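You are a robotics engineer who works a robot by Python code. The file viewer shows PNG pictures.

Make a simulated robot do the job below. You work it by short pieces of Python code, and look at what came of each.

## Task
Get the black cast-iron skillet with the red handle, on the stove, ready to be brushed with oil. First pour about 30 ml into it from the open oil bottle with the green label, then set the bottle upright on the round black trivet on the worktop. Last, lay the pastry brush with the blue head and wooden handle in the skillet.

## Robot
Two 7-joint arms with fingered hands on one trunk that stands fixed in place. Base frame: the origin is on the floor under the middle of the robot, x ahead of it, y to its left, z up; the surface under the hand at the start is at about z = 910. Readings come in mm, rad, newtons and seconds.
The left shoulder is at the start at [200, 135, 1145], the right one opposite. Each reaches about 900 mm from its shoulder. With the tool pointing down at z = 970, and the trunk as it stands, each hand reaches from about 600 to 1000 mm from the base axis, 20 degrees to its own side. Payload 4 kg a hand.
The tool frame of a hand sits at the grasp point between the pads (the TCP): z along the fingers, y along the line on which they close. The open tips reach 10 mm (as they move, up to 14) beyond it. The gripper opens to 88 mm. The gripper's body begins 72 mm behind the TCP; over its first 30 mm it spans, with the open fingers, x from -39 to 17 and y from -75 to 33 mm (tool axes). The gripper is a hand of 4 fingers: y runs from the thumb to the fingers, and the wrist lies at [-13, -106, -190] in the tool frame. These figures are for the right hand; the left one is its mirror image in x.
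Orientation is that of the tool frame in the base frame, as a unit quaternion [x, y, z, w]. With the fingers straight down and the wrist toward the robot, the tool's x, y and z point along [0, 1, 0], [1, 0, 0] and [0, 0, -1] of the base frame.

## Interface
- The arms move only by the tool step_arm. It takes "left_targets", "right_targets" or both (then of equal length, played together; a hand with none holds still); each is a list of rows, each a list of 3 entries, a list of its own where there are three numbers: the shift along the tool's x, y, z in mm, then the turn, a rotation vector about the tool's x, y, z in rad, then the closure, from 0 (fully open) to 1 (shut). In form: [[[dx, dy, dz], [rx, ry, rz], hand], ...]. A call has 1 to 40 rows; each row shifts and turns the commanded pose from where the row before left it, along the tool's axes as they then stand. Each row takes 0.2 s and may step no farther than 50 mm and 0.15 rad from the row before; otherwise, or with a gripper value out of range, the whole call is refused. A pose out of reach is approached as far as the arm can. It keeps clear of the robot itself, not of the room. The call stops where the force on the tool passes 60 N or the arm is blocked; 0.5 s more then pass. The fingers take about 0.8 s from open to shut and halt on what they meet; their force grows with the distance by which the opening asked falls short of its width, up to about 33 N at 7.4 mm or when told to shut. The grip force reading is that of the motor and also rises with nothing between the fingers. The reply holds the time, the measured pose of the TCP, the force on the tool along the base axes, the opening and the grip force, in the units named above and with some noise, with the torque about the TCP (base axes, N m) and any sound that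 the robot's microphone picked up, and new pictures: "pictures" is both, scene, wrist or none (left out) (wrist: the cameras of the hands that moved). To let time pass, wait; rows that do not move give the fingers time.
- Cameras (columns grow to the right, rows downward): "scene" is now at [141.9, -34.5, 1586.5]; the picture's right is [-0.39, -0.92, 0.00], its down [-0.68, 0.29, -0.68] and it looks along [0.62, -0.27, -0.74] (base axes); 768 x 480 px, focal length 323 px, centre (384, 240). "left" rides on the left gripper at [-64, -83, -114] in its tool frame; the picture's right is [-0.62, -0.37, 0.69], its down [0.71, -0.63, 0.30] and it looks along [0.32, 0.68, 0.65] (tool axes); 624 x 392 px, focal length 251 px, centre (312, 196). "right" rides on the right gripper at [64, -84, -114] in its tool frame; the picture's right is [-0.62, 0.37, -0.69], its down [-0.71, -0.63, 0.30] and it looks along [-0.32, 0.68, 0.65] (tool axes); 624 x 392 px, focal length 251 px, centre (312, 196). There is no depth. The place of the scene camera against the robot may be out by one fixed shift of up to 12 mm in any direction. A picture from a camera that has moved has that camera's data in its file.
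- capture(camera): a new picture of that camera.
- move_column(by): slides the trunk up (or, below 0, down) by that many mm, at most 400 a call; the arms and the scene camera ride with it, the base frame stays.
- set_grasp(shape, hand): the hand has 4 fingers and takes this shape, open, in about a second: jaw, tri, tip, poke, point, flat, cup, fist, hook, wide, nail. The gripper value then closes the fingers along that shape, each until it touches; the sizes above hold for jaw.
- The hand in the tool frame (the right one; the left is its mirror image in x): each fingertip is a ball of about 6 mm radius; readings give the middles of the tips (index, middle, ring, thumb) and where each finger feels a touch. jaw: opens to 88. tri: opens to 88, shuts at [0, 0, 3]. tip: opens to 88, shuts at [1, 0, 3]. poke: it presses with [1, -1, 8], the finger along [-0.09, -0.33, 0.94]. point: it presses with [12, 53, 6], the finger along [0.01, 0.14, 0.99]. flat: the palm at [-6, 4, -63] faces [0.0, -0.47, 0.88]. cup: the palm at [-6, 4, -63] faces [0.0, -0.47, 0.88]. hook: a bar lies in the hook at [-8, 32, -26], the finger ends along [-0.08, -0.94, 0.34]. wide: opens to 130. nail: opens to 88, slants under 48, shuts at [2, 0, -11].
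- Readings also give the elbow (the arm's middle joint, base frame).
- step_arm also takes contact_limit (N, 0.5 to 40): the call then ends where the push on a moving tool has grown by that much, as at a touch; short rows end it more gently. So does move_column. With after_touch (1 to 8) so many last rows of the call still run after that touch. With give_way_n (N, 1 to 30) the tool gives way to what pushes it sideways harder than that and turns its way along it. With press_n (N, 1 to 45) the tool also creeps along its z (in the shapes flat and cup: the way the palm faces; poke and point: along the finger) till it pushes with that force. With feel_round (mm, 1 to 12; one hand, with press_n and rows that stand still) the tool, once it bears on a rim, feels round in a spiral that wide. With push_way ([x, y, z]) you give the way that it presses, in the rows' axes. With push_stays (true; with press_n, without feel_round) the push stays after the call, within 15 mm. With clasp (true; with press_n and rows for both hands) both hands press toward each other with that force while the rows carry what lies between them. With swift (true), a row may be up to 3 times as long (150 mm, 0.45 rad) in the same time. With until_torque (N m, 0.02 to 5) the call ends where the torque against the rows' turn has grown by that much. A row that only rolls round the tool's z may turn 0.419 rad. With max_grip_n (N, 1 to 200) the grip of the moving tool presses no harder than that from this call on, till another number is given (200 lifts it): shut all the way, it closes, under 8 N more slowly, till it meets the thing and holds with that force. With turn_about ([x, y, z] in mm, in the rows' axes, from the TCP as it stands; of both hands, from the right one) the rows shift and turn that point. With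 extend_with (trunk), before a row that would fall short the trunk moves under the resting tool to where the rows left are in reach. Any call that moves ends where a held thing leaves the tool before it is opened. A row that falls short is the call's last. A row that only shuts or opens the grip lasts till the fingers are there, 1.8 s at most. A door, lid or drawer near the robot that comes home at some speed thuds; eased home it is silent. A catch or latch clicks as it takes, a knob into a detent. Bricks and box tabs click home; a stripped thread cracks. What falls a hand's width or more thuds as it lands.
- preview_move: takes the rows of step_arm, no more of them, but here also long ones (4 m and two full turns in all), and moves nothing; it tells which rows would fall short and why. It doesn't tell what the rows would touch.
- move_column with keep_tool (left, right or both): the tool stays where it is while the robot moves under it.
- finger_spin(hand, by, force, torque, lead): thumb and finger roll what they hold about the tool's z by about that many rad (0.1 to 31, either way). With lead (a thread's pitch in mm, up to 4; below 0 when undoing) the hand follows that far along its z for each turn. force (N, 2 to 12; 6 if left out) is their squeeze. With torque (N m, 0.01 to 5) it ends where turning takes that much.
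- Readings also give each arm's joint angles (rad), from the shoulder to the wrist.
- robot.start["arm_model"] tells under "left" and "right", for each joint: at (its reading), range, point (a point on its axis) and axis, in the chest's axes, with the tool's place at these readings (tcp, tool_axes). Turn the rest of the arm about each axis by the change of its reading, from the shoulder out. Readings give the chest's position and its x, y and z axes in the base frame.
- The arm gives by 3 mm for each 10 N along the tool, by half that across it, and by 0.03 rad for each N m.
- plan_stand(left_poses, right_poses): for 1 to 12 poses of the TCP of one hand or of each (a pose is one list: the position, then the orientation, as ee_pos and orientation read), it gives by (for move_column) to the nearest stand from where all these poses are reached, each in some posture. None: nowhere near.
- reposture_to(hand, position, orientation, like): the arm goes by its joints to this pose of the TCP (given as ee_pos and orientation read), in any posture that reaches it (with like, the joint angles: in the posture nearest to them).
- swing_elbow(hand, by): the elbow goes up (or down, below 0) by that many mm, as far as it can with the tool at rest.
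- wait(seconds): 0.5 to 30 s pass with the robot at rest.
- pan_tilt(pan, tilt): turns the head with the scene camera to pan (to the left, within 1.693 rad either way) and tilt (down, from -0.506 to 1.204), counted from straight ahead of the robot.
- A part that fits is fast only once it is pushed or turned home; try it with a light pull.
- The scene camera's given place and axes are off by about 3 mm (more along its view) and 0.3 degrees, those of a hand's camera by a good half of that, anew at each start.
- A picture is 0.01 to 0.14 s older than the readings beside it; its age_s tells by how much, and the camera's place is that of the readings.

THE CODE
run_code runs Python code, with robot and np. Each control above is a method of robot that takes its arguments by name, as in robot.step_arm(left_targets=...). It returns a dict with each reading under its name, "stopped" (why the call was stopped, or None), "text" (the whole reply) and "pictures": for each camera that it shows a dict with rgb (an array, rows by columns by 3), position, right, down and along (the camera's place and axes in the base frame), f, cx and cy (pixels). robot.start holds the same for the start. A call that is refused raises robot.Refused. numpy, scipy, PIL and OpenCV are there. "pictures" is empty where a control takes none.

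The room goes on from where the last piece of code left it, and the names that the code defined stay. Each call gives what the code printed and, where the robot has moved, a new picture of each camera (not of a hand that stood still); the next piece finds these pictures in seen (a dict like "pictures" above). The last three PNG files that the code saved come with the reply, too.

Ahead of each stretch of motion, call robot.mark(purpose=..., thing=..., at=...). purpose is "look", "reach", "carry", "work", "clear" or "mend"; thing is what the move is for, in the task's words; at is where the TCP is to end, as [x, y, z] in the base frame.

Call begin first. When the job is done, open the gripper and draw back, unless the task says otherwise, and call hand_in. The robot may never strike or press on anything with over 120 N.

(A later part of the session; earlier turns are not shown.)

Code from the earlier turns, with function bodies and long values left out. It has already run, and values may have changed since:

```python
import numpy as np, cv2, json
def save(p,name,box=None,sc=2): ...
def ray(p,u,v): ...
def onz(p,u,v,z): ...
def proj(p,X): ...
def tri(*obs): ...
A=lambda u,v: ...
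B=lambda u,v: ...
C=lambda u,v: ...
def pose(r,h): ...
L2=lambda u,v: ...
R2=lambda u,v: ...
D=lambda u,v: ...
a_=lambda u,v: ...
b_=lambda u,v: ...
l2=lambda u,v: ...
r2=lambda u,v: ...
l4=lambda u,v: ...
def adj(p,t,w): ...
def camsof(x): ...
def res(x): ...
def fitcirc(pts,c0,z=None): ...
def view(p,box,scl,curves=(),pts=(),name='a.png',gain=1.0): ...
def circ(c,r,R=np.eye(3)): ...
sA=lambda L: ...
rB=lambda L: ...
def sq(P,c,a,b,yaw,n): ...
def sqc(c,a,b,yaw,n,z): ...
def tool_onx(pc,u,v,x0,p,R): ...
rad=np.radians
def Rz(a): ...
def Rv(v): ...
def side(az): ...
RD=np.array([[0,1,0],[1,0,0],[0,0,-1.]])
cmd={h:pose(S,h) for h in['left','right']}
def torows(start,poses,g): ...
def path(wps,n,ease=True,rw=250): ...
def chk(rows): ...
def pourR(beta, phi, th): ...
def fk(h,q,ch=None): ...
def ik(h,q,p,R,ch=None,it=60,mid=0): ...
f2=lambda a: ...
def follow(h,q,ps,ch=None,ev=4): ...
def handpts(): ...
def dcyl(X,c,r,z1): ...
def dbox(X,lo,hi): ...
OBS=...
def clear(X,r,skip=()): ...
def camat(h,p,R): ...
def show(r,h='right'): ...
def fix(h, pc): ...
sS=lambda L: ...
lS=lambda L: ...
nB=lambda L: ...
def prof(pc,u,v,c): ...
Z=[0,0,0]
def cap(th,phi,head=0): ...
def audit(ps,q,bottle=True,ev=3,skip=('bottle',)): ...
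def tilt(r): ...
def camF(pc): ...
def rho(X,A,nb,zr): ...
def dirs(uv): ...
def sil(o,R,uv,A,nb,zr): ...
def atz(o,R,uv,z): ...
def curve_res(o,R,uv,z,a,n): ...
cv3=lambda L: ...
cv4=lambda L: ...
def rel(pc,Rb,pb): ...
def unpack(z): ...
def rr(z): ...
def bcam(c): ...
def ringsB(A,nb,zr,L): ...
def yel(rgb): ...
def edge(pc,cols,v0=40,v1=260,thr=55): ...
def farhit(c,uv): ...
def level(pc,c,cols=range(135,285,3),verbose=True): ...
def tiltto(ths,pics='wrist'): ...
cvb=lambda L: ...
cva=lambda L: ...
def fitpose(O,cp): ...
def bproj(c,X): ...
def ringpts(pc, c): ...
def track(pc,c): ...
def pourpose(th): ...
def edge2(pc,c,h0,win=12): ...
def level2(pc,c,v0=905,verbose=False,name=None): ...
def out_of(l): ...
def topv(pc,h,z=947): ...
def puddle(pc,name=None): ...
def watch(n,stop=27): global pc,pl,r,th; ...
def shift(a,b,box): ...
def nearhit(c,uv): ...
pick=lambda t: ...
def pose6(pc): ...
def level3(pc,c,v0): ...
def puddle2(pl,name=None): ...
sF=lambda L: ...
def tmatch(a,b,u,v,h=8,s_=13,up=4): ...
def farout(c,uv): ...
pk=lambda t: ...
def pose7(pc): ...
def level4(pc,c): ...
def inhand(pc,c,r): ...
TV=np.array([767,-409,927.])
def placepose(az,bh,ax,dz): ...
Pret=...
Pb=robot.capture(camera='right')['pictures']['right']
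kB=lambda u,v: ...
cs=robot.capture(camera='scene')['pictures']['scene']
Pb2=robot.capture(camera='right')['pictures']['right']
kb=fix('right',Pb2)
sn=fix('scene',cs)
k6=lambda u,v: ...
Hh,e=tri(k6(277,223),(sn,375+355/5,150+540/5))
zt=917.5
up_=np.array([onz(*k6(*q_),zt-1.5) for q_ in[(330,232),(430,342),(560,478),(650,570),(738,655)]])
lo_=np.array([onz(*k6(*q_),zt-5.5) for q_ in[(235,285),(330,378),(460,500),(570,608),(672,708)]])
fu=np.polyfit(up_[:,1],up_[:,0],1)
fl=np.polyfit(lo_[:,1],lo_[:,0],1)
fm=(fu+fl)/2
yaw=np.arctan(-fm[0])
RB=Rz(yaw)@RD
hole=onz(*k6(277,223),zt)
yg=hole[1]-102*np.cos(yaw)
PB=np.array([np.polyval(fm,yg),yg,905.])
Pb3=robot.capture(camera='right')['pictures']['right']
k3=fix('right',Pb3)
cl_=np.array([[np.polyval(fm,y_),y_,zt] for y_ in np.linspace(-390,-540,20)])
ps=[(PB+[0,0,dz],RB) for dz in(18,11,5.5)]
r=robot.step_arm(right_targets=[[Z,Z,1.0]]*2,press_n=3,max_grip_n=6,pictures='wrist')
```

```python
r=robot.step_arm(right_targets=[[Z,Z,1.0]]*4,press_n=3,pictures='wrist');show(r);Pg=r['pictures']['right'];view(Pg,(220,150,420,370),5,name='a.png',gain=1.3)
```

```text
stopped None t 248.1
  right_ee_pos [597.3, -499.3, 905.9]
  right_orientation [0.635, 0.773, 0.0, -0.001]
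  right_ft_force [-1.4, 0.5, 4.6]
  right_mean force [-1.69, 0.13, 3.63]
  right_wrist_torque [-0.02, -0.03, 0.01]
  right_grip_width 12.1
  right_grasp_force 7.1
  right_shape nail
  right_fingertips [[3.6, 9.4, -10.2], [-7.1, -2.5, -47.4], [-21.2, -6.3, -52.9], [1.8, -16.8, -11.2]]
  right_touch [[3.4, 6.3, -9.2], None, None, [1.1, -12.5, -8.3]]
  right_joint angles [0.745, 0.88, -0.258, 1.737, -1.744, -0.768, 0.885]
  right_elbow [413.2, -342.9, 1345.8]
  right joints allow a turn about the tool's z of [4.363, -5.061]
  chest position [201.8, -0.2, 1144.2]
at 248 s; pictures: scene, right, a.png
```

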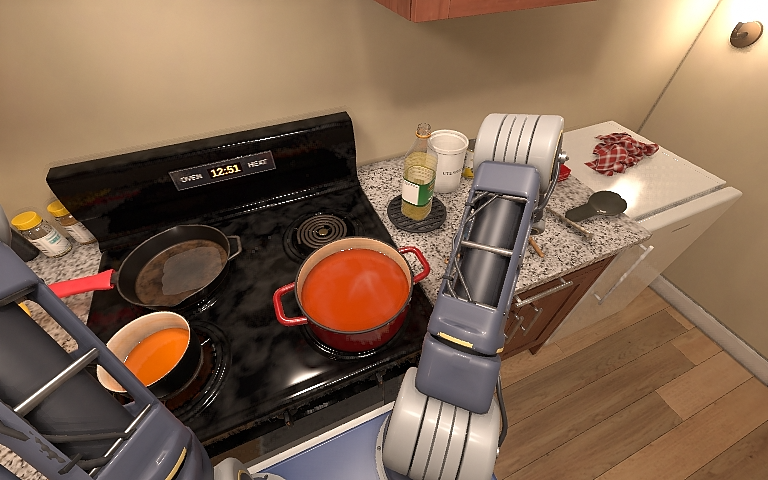

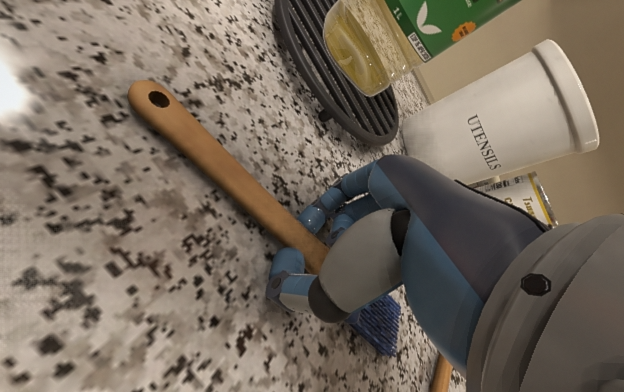

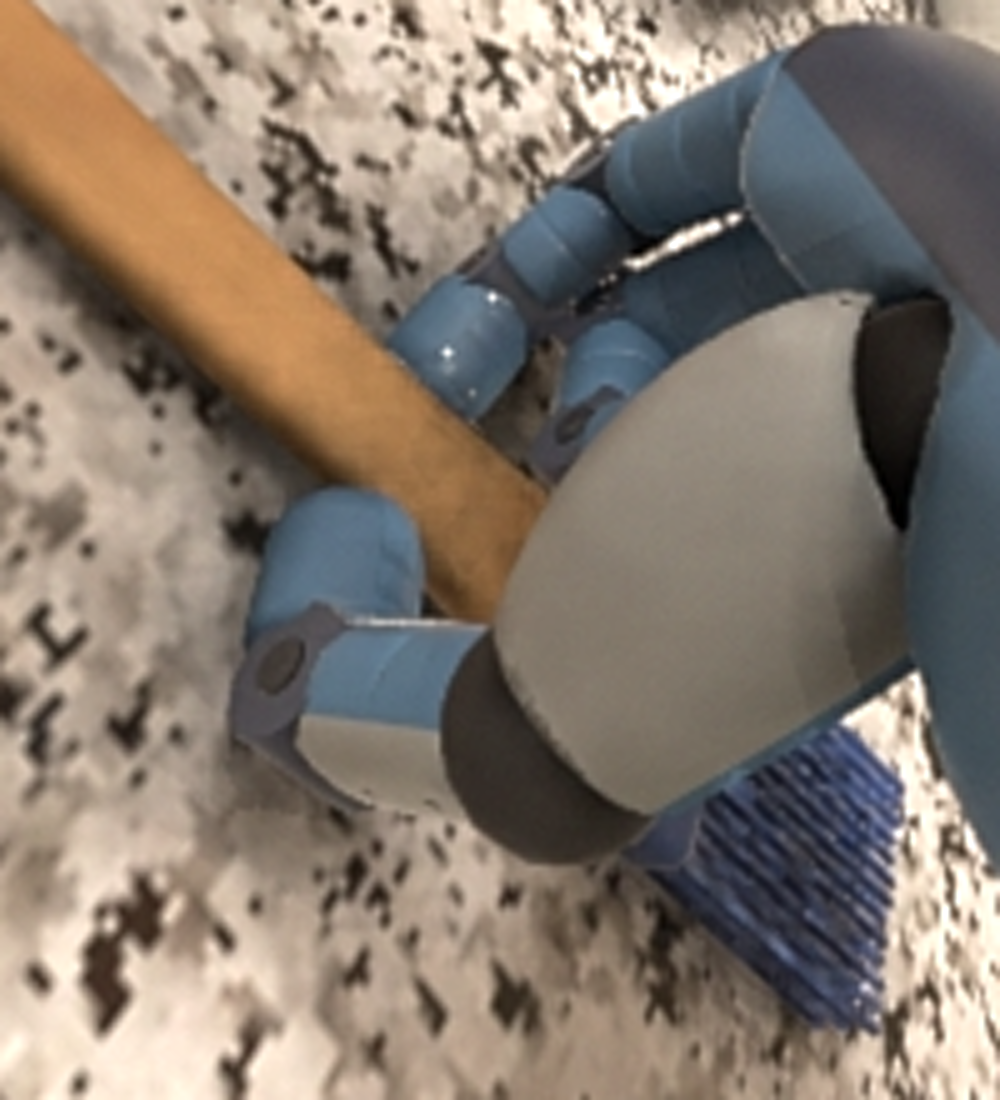

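```python
robot.mark(purpose='carry',thing='pastry brush to the skillet',at=[784,227,952])
cmd['right']=(np.array([PB[0],PB[1],905.0]),RB)
ps=[(cmd['right'][0]+[0,0,dz],RB) for dz in(5,12,20,28,36,42)]
r=robot.step_arm(right_targets=torows(cmd['right'],ps,1.0),pictures='none');cmd['right']=ps[-1];show(r)
Pl=robot.capture(camera='right')['pictures']['right'];view(Pl,(100,40,440,392),3,name='a.png',gain=1.2)
```

```text
stopped None t 249.8
  right_ee_pos [597.4, -499.5, 947.0]
  right_orientation [0.635, 0.773, 0.0, -0.001]
  right_ft_force [-0.3, 0.8, 0.1]
  right_wrist_torque [-0.01, -0.01, -0.02]
  right_grip_width 11.3
  right_grasp_force 6.3
  right_shape nail
  right_fingertips [[3.6, 9.4, -10.2], [-7.3, -1.4, -48.5], [-21.3, -3.5, -55.1], [1.8, -16.8, -11.2]]
  right_touch [[2.6, 5.3, -10.6], None, None, [2.1, -12.8, -10.5]]
  right_joint angles [0.717, 0.798, -0.297, 1.747, -1.819, -0.805, 0.983]
  right_elbow [406.5, -329.1, 1370.7]
  right joints allow a turn about the tool's z of [4.363, -4.887]
  chest position [202.0, -0.2, 1144.2]
at 250 s; pictures: scene, right, a.png
```

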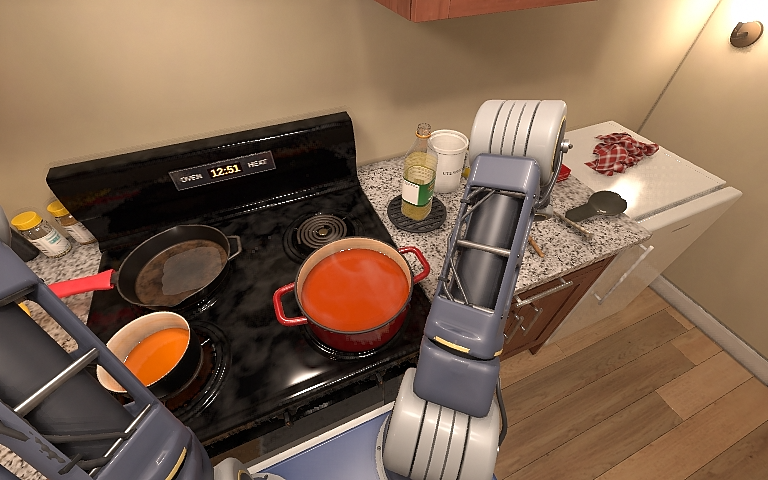

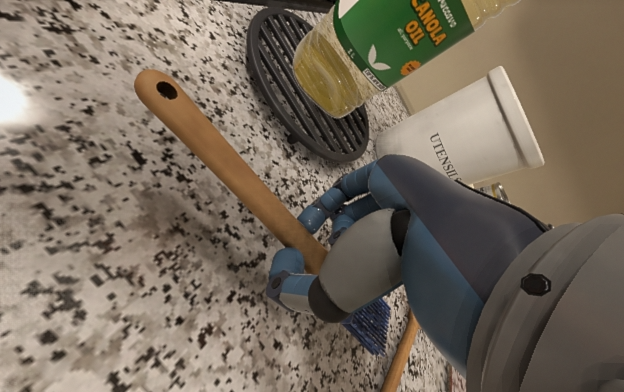

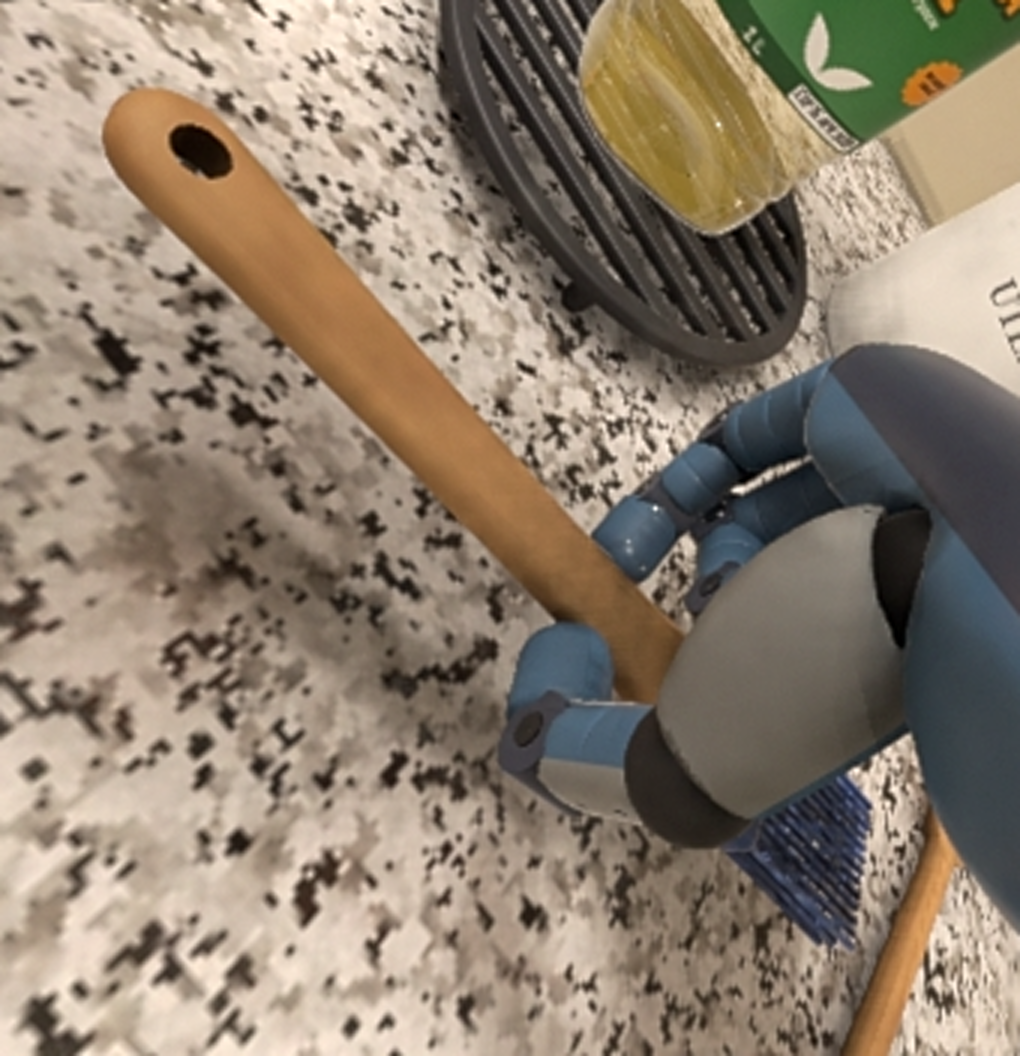

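```python
OBS['bottle']=lambda X:np.minimum(dcyl(X,TV[:2],45,1142),dcyl(X,TV[:2],20,1202))
HP=np.array([[2,14,-11],[2,-18,-11],[0,25,-35],[0,-35,-25],[-10,15,-80],[-10,-30,-85],[-13,-50,-115],[-13,-78,-152],[-13,-106,-190],[64,-84,-114],[30,-80,-135]],float);HR=np.array([7,7,10,12,28,30,42,50,60,22,18.])
BP=np.array([[xx,-3,-11-xx*0.15] for xx in(110,60,0,-50,-85)],float);BR=np.array([10,10,10,20,20.])
YS=40;RS=Rz(rad(YS))@RD;SK=np.array([779,233,945.]);PS=SK+[0,0,75]+RS[:,1]*3
wps=[cmd['right'],(np.array([615,-475,1050.]),RB),(np.array([645,-385,1100.]),RB),(np.array([705,-215,1105.]),Rz(rad(15))@RD),(np.array([755,20,1100.]),Rz(rad(28))@RD),(PS+[-3,-35,45],Rz(rad(38))@RD),(PS,RS)]
psS=path(wps,30);rows=torows(cmd['right'],psS,1.0);print(chk(rows))
audit(psS,np.array(r['right_joint angles']),ev=3,skip=())
pv=robot.preview_move(right_targets=rows+torows(psS[-1],[(PS-[0,0,35],RS),(PS-[0,0,75],RS)],1.0))['text'];print(pv)
```

```text
(np.float64(36.54774529377645), np.float64(0.03407204080337841))
0 [ 599.5 -500.3  955.9] [0.71, 0.79, -0.3, 1.73, -1.83, -0.81, 1.01] 0.0 hand {'top': 47} arm {} bot {'top': 22}
3 [ 610.9 -482.8 1034.7] [0.62, 0.64, -0.37, 1.73, -1.97, -0.86, 1.22] 0.0 hand {} arm {} bot {}
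6 [ 635.5 -414.5 1093.1] [0.45, 0.47, -0.39, 1.82, -2.06, -0.8, 1.42] 0.0 hand {'bottle': 49} arm {} bot {}
9 [ 667.7 -323.5 1103.1] [0.26, 0.38, -0.36, 1.91, -2.08, -0.65, 1.57] 0.0 hand {'bottle': 52} arm {} bot {'bottle': 19}
12 [ 700.7 -230.1 1105. ] [0.07, 0.36, -0.31, 1.93, -2.12, -0.53, 1.74] 0.0 hand {} arm {} bot {'bottle': 42}
15 [ 724.4 -137.1 1104.4] [-0.12, 0.37, -0.28, 1.9, -2.19, -0.45, 1.91] 0.0 hand {} arm {} bot {}
18 [ 744.   -43.6 1102.2] [-0.3, 0.43, -0.28, 1.82, -2.27, -0.42, 2.08] 0.0 hand {} arm {} bot {}
21 [ 759.7   50.6 1098.1] [-0.47, 0.53, -0.3, 1.68, -2.34, -0.44, 2.23] 0.0 hand {} arm {} bot {}
24 [ 772.8  149.1 1082.3] [-0.61, 0.67, -0.32, 1.48, -2.4, -0.47, 2.37] 0.0 hand {} arm {} bot {}
27 [ 780.2  220.3 1044.4] [-0.68, 0.83, -0.31, 1.31, -2.41, -0.47, 2.43] 0.0 hand {'skil': 61} arm {} bot {'skil': 35, 'skilh': 48}
29 [ 781.3  234.9 1020. ] [-0.68, 0.88, -0.29, 1.28, -2.39, -0.45, 2.42] 0.0 hand {'skil': 37} arm {} bot {'skil': 11, 'stove': 56, 'skilh': 44}
every row is in reach
right fingertips at the last pose, as now bent (base frame): [[786.0, 244.0, 954.0], [784.0, 229.0, 993.0], [791.0, 217.0, 999.0], [767.0, 227.0, 955.0]]
at 250 s; pictures: scene
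```

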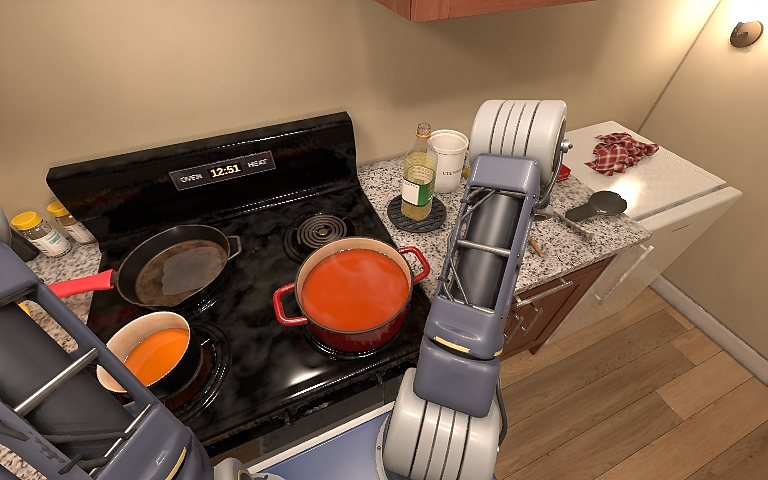

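```python
wps=[cmd['right'],(np.array([610,-475,1050.]),RB),(np.array([632,-385,1100.]),Rz(rad(8))@RD),(np.array([690,-190,1105.]),Rz(rad(10))@RD),(np.array([752,20,1100.]),Rz(rad(26))@RD),(PS+[-3,-35,45],Rz(rad(38))@RD),(PS,RS)]
psS=path(wps,30);rows=torows(cmd['right'],psS,1.0);print(chk(rows))
print(min((OBS['bottle'](p+BP@R.T)-BR).min() for p,R in psS))
pv=robot.preview_move(right_targets=rows)['text'];print(pv)
assert 'every row is in reach' in pv
robot.mark(purpose='carry',thing='pastry brush to the skillet',at=[781,235,950])
r=robot.step_arm(right_targets=rows,max_grip_n=10,pictures='none');cmd['right']=psS[-1];show(r)
Pr=robot.capture(camera='right')['pictures']['right'];Pll=robot.capture(camera='left')['pictures']['left'];Ps=robot.capture(camera='scene')['pictures']['scene']
view(Pll,(280,0,480,220),5,name='a.png',gain=1.3);view(Ps,(100,170,280,320),6,name='b.png',gain=1.3);view(Pr,(60,20,460,392),3,name='c.png',gain=1.2)
```

```text
(np.float64(36.59384942161188), np.float64(0.04521892598830615))
40.70027642016251
every row is in reach
right fingertips at the last pose, as now bent (base frame): [[786.0, 244.0, 1030.0], [784.0, 230.0, 1069.0], [791.0, 218.0, 1075.0], [767.0, 227.0, 1031.0]]
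stopped None t 256.8
  right_ee_pos [780.6, 236.2, 1020.2]
  right_orientation [0.424, 0.906, 0.0, 0.0]
  right_ft_force [0.8, -0.1, -0.8]
  right_wrist_torque [-0.01, -0.01, 0.03]
  right_grip_width 10.4
  right_grasp_force 10.0
  right_shape nail
  right_fingertips [[3.6, 9.4, -10.2], [-7.3, -1.4, -48.5], [-21.7, -3.0, -55.0], [1.3, -15.1, -11.4]]
  right_touch [[2.1, 6.1, -9.4], None, None, [1.6, -11.3, -10.4]]
  right_joint angles [-0.698, 0.876, -0.307, 1.285, -2.381, -0.45, 2.419]
  right_elbow [435.6, 49.7, 1348.5]
  right joints allow a turn about the tool's z of [0.175, -1.047]
  chest position [202.3, 0.9, 1143.6]
at 257 s; pictures: scene, right, a.png, b.png, c.png
```

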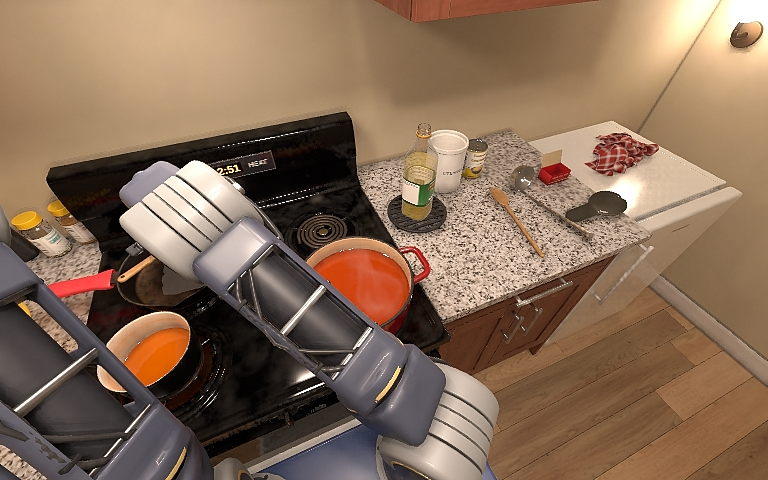

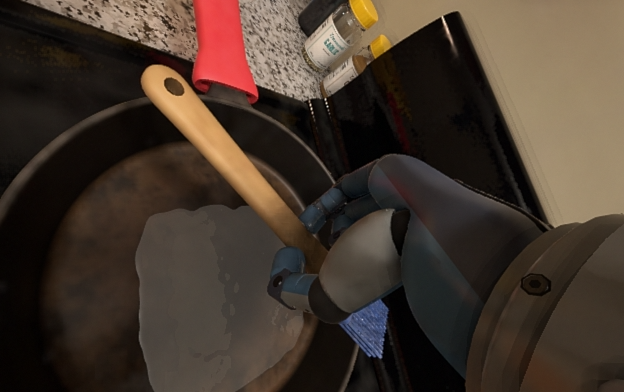

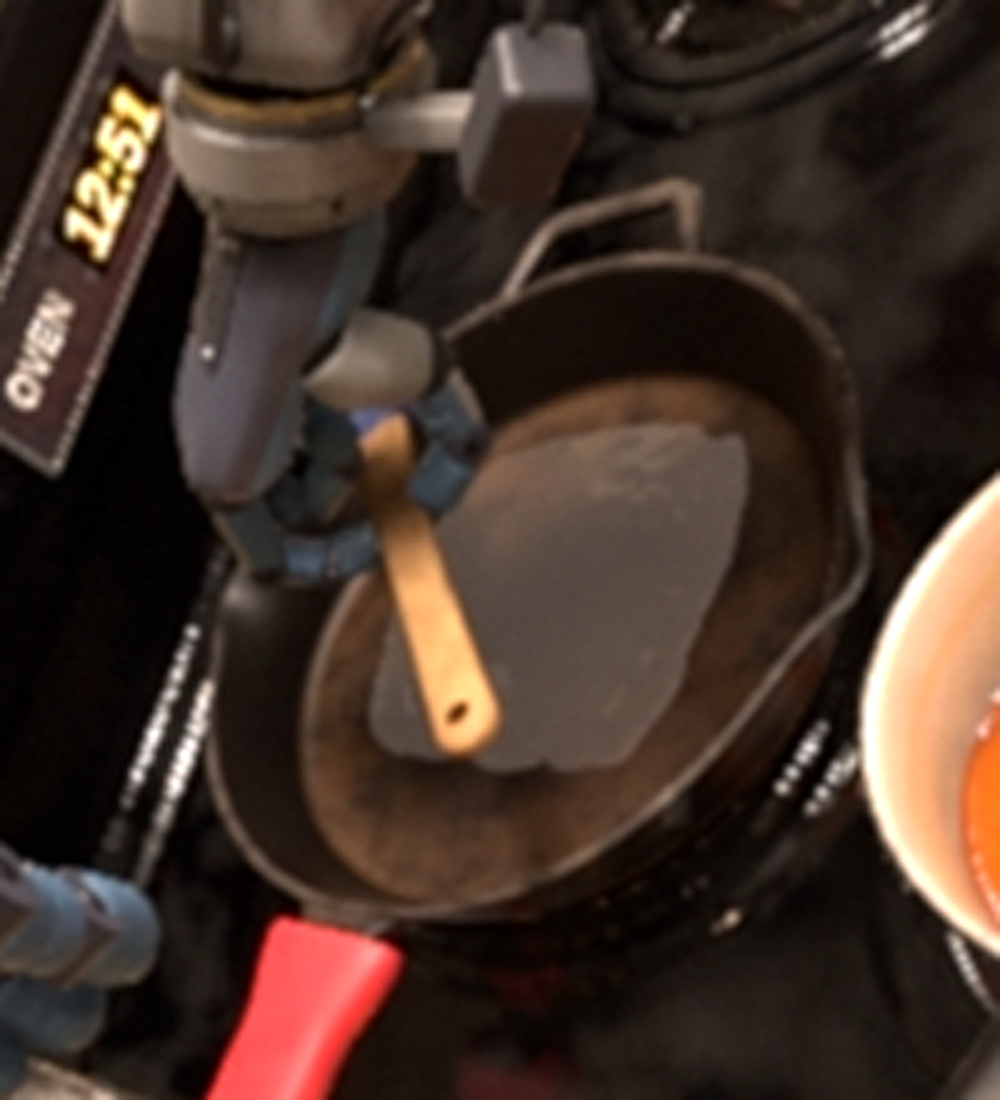

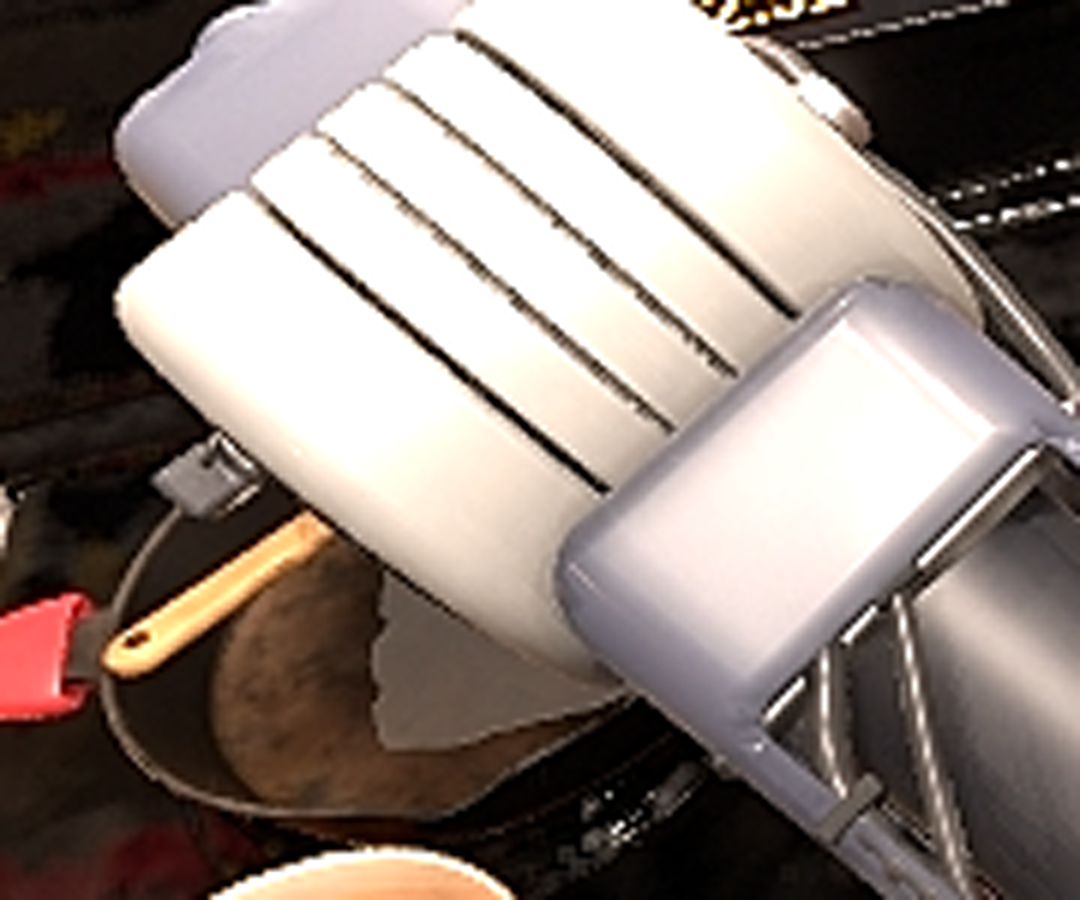

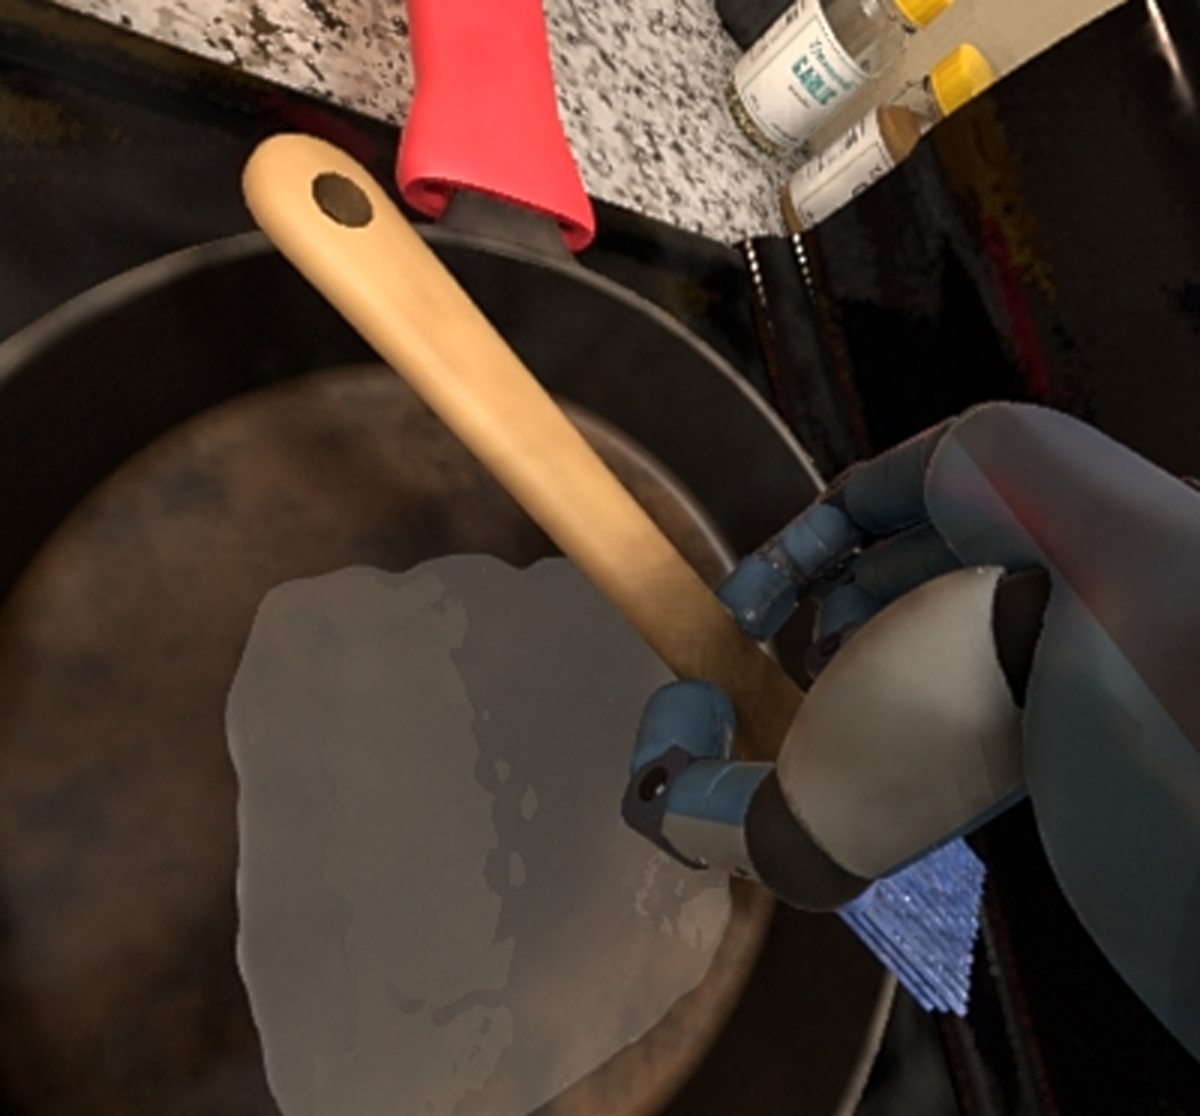

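```python
kr=fix('right',Pr);kl=fix('left',Pll);ks=fix('scene',Ps)
R3=lambda u,v:(kr,60+u/3,20+v/3)
Hh,e=tri(R3(343,200),(kl,280+457/5,712/5),(ks,100+137/6,170+638/6));print('hole',Hh,e)
p,R=pose(r,'right');ht=R.T@(Hh-p);print('hole in tool',ht)
gp=np.array([1.8,-2.5,-14.0]);u=(ht-gp)/np.linalg.norm(ht-gp);print('axis in tool',np.round(u,3).tolist(),np.linalg.norm(ht-gp))
gp=np.array([1.8,-2.5,-10.5]);end_t=gp+u*(np.linalg.norm(ht-gp)+11);tip_t=end_t-u*209
print('end',p+R@end_t,'tip',p+R@tip_t)
sd=np.cross([0,0,1],u);sd/=np.linalg.norm(sd)
print('tip corners px',(proj(kr,[p+R@(tip_t+sd*16),p+R@(tip_t-sd*16)])-[60,20])*3,'seen',(985,875),(950,1012))
print('floor',fitcirc([R3(*q_) for q_ in[(20,585),(120,460),(250,385),(330,368),(600,415),(690,495),(775,930),(740,1020),(670,1105)]],[779,233,105],945))
print('rim',fitcirc([R3(*q_) for q_ in[(5,360),(120,285),(250,240),(600,275),(720,365),(820,475),(885,1020),(850,1110)]],[779,233,121],986))
```

```text
hole [ 714.9  306.1 1045.3] [0.5, 0.4, 0.8]
hole in tool [ 95.8  -5.6 -25.1]
axis in tool [0.993, -0.033, -0.117] 94.69033893587758
end [ 707.3  314.6 1043.2] tip [ 845.5  159.8 1018.6]
tip corners px [[ 976.2  878. ]
 [ 955.2 1011.9]] seen (985, 875) (950, 1012)
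floor (array([779.9, 234.6, 105.9]), np.float64(1.7332249222114342))
rim (array([778.5, 235.6, 118.7]), np.float64(2.1424209883481637))
at 257 s; pictures: none, as the robot has not moved
```

```python
p0=cmd['right'][0];pA=p0+[-1,1.1,0];pA[2]=960;pE=pA.copy();pE[2]=948.5
robot.mark(purpose='carry',thing='pastry brush into the skillet',at=pE.tolist())
ps=path([cmd['right'],(pA,RS)],6)
r=robot.step_arm(right_targets=torows(cmd['right'],ps,1.0),pictures='none');cmd['right']=ps[-1];print(r['stopped'],r['right_ee_pos'],r['right_ft_force'])
ps=[(pA+(pE-pA)*a,RS) for a in(0.35,0.65,0.87,1.0)]
r=robot.step_arm(right_targets=torows(cmd['right'],ps,1.0),contact_limit=2.5,pictures='none');cmd['right']=ps[-1] if r['stopped'] is None else (pose(r,'right')[0],RS);show(r)
Pr2=robot.capture(camera='right')['pictures']['right'];Pll=robot.capture(camera='left')['pictures']['left']
view(Pll,(280,0,480,220),5,name='a.png',gain=1.4);view(Pr2,(60,20,460,392),3,name='c.png',gain=1.4)
```

```text
None [781.4, 238.5, 960.7] [0.8, 0.3, -0.3]
stopped None t 259.5
  right_ee_pos [779.0, 237.8, 947.0]
  right_orientation [0.424, 0.906, -0.001, 0.0]
  right_ft_force [-0.6, 0.0, -0.5]
  right_wrist_torque [0.01, -0.01, -0.01]
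  right_grip_width 10.4
  right_grasp_force 10.0
  right_shape nail
  right_fingertips [[3.6, 9.4, -10.2], [-7.3, -1.4, -48.5], [-21.7, -3.0, -55.0], [1.3, -15.1, -11.4]]
  right_touch [[2.0, 6.4, -9.5], None, None, [0.9, -12.5, -11.0]]
  right_joint angles [-0.646, 0.974, -0.202, 1.314, -2.286, -0.309, 2.279]
  right_elbow [459.2, 51.1, 1317.4]
  right joints allow a turn about the tool's z of [0.349, -1.047]
  chest position [202.4, 0.9, 1143.6]
at 260 s; pictures: scene, right, a.png, c.png
```

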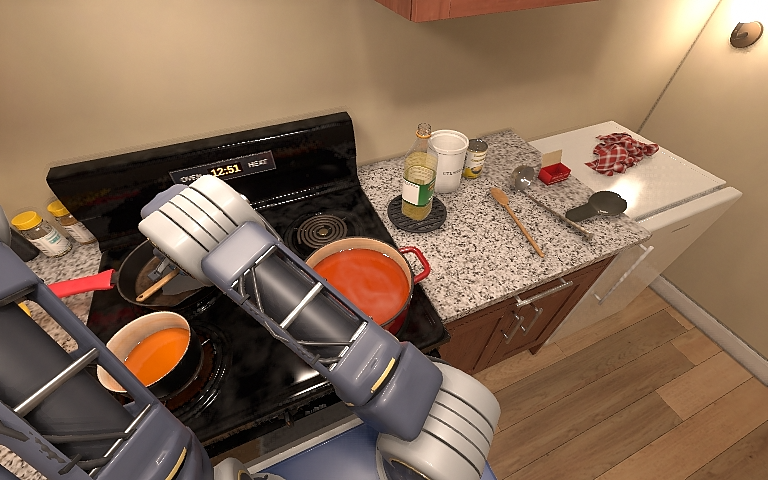

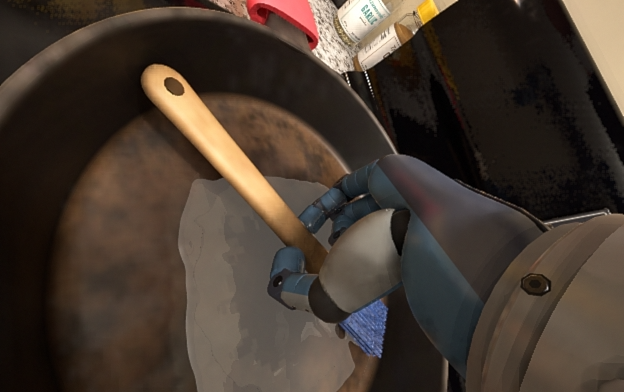

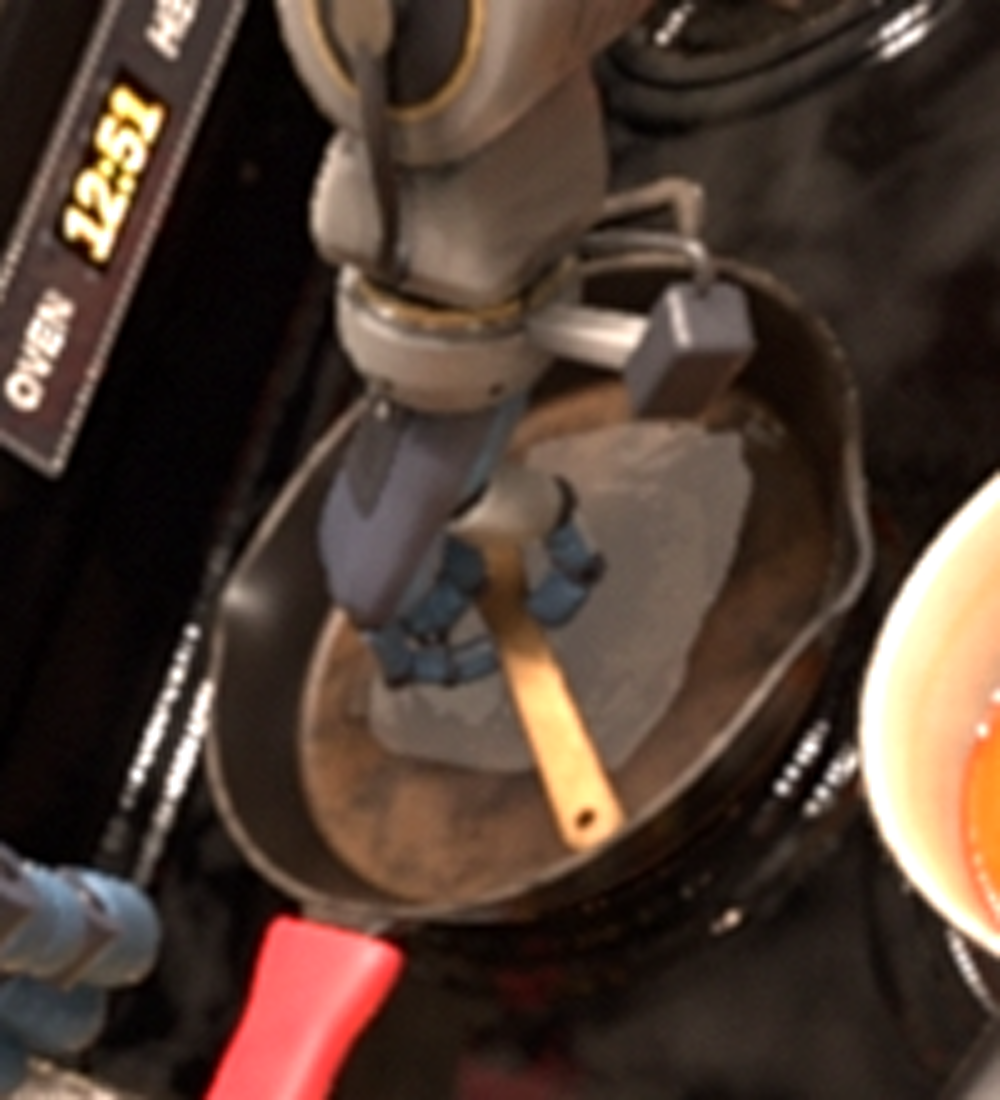

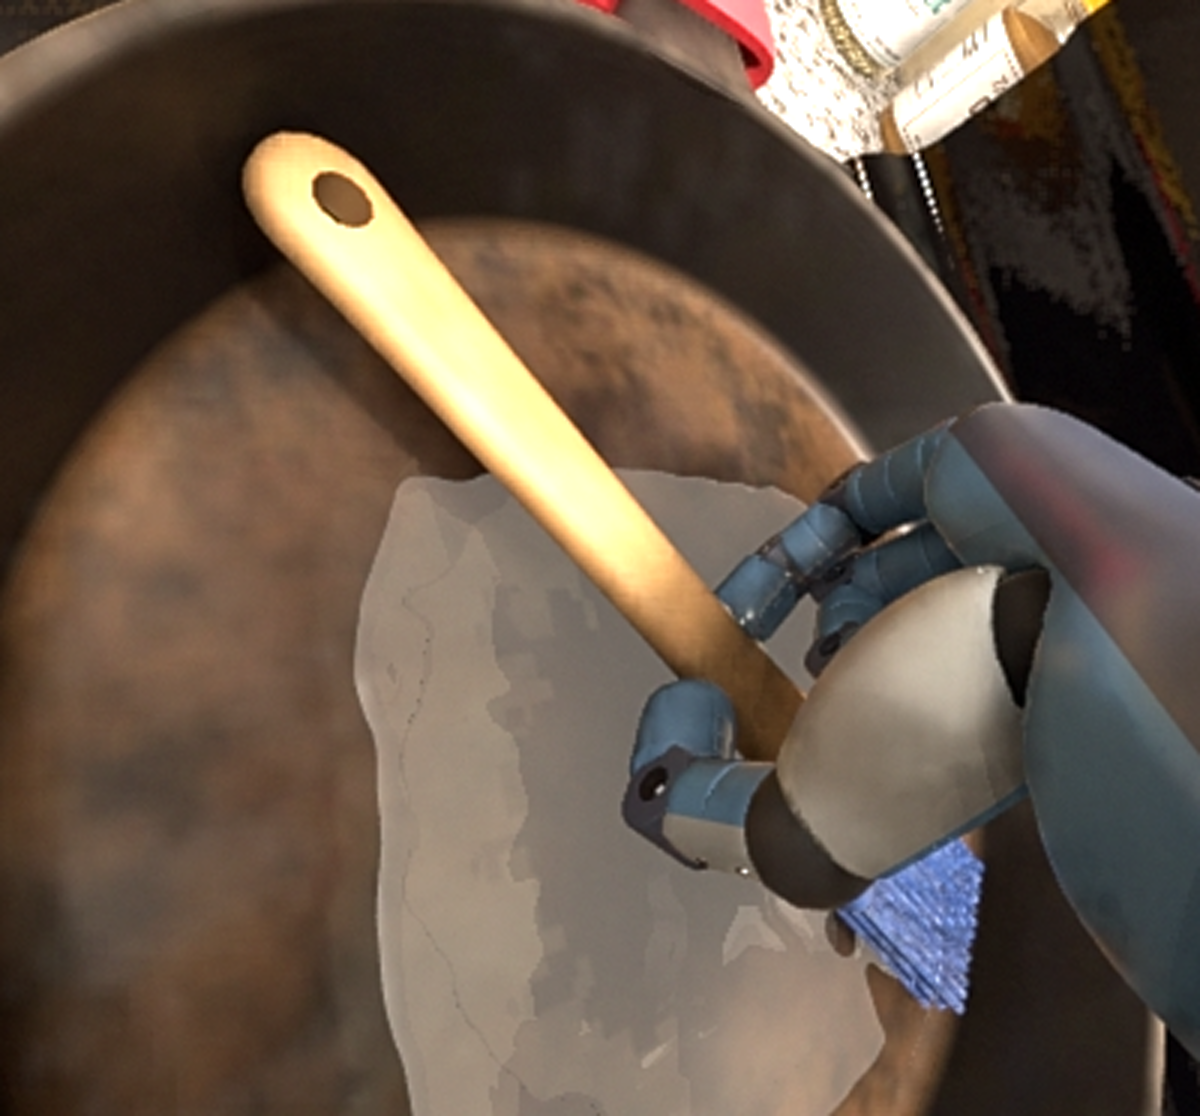

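```python
p0=cmd['right'][0];pF=np.array([640,-10,1230.]);RF=Rz(rad(28))@RD
ps=path([(p0,RS),(p0+[0,0,70],RS),(p0+[-25,-50,175],RS),(pF,RF)],15)
rows=[[Z,Z,0.75],[Z,Z,0.58]]+torows(cmd['right'],ps,np.interp(range(15),[0,2,12],[0.58,0.55,0]));print(chk(rows))
pv=robot.preview_move(right_targets=rows)['text'];print(pv);assert 'every row is in reach' in pv
robot.mark(purpose='clear',thing='pastry brush',at=pF.tolist())
r=robot.step_arm(right_targets=rows,pictures='none');cmd['right']=ps[-1];show(r)
w=robot.wait(seconds=1)
Pr=robot.capture(camera='right')['pictures']['right'];Pll=robot.capture(camera='left')['pictures']['left'];Ps=robot.capture(camera='scene')['pictures']['scene']
view(Pll,(280,0,480,220),5,name='a.png',gain=1.4);view(Ps,(80,100,580,400),3,name='b.png',gain=1.2)
```

```text
(np.float64(38.909718672934616), np.float64(0.035437655611673224))
every row is in reach
right fingertips at the last pose, as now bent (base frame): [[646.0, -2.0, 1240.0], [642.0, -16.0, 1279.0], [647.0, -29.0, 1285.0], [625.0, -14.0, 1241.0]]
stopped None t 264.4
  right_ee_pos [640.8, -9.1, 1229.8]
  right_orientation [0.513, 0.859, 0.003, 0.001]
  right_ft_force [-0.4, -0.3, -0.2]
  right_wrist_torque [0.04, -0.01, 0.0]
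  right_grip_width 83.3
  right_grasp_force 0.0
  right_shape nail
  right_fingertips [[-0.4, 48.6, 2.2], [-6.2, -3.0, -40.2], [-20.9, -5.9, -46.7], [0.5, -49.9, 1.0]]
  right_joint angles [-0.838, 0.031, -0.674, 1.927, -2.756, -0.599, 2.566]
  right_elbow [243.7, -120.6, 1502.4]
  right joints allow a turn about the tool's z of [0.0, -2.269]
  chest position [202.0, 0.6, 1143.5]
at 268 s; pictures: scene, right, a.png, b.png
```

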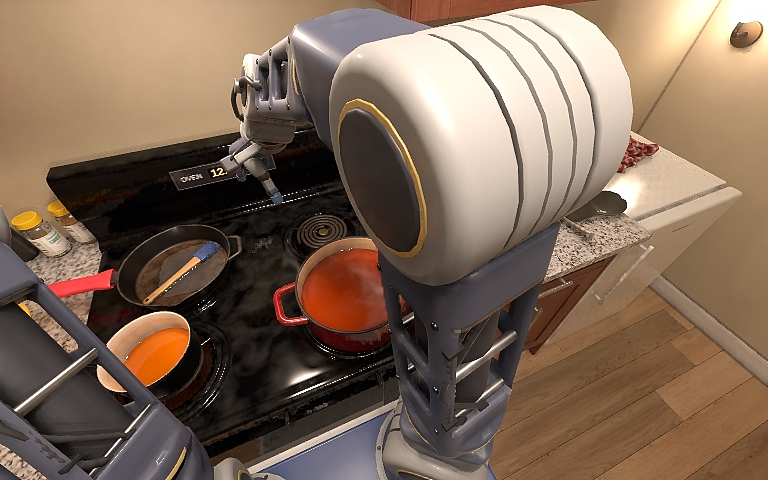

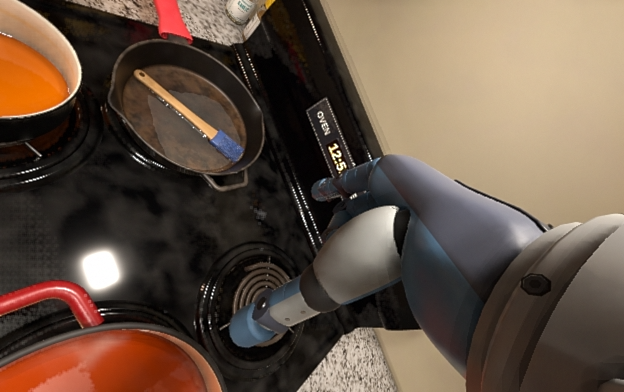

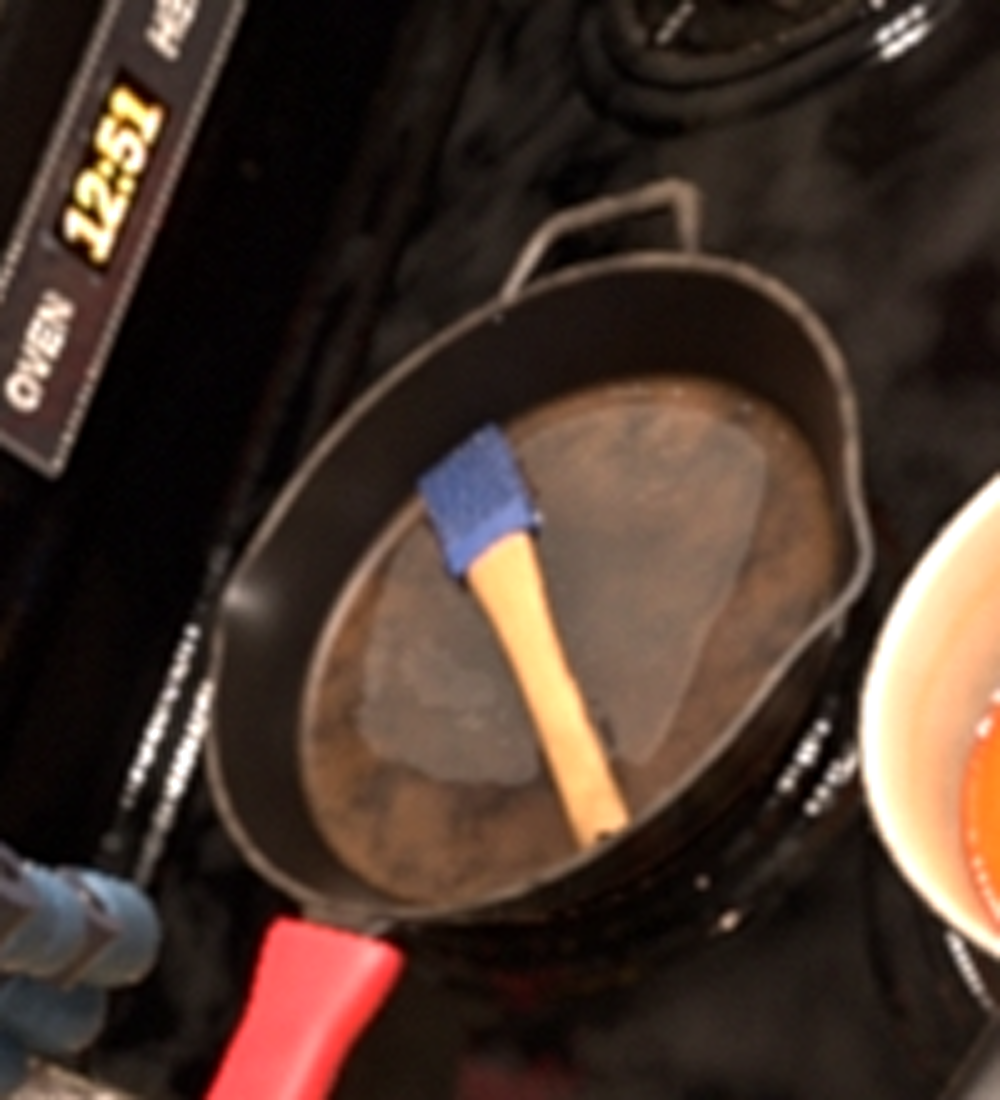

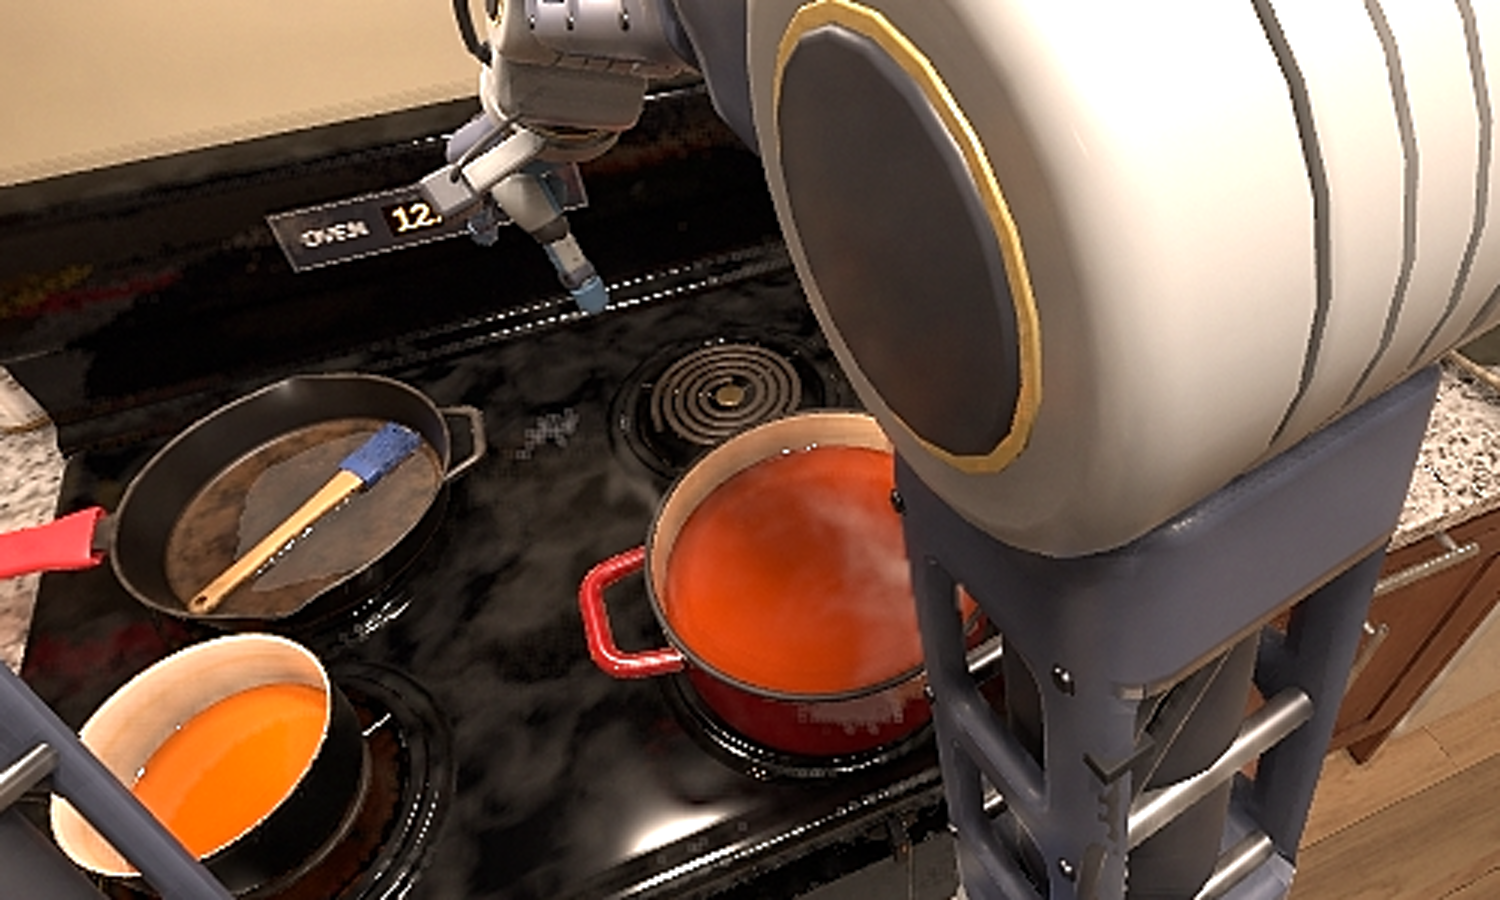

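Request:
hand_in()

```text
Handed in.
```

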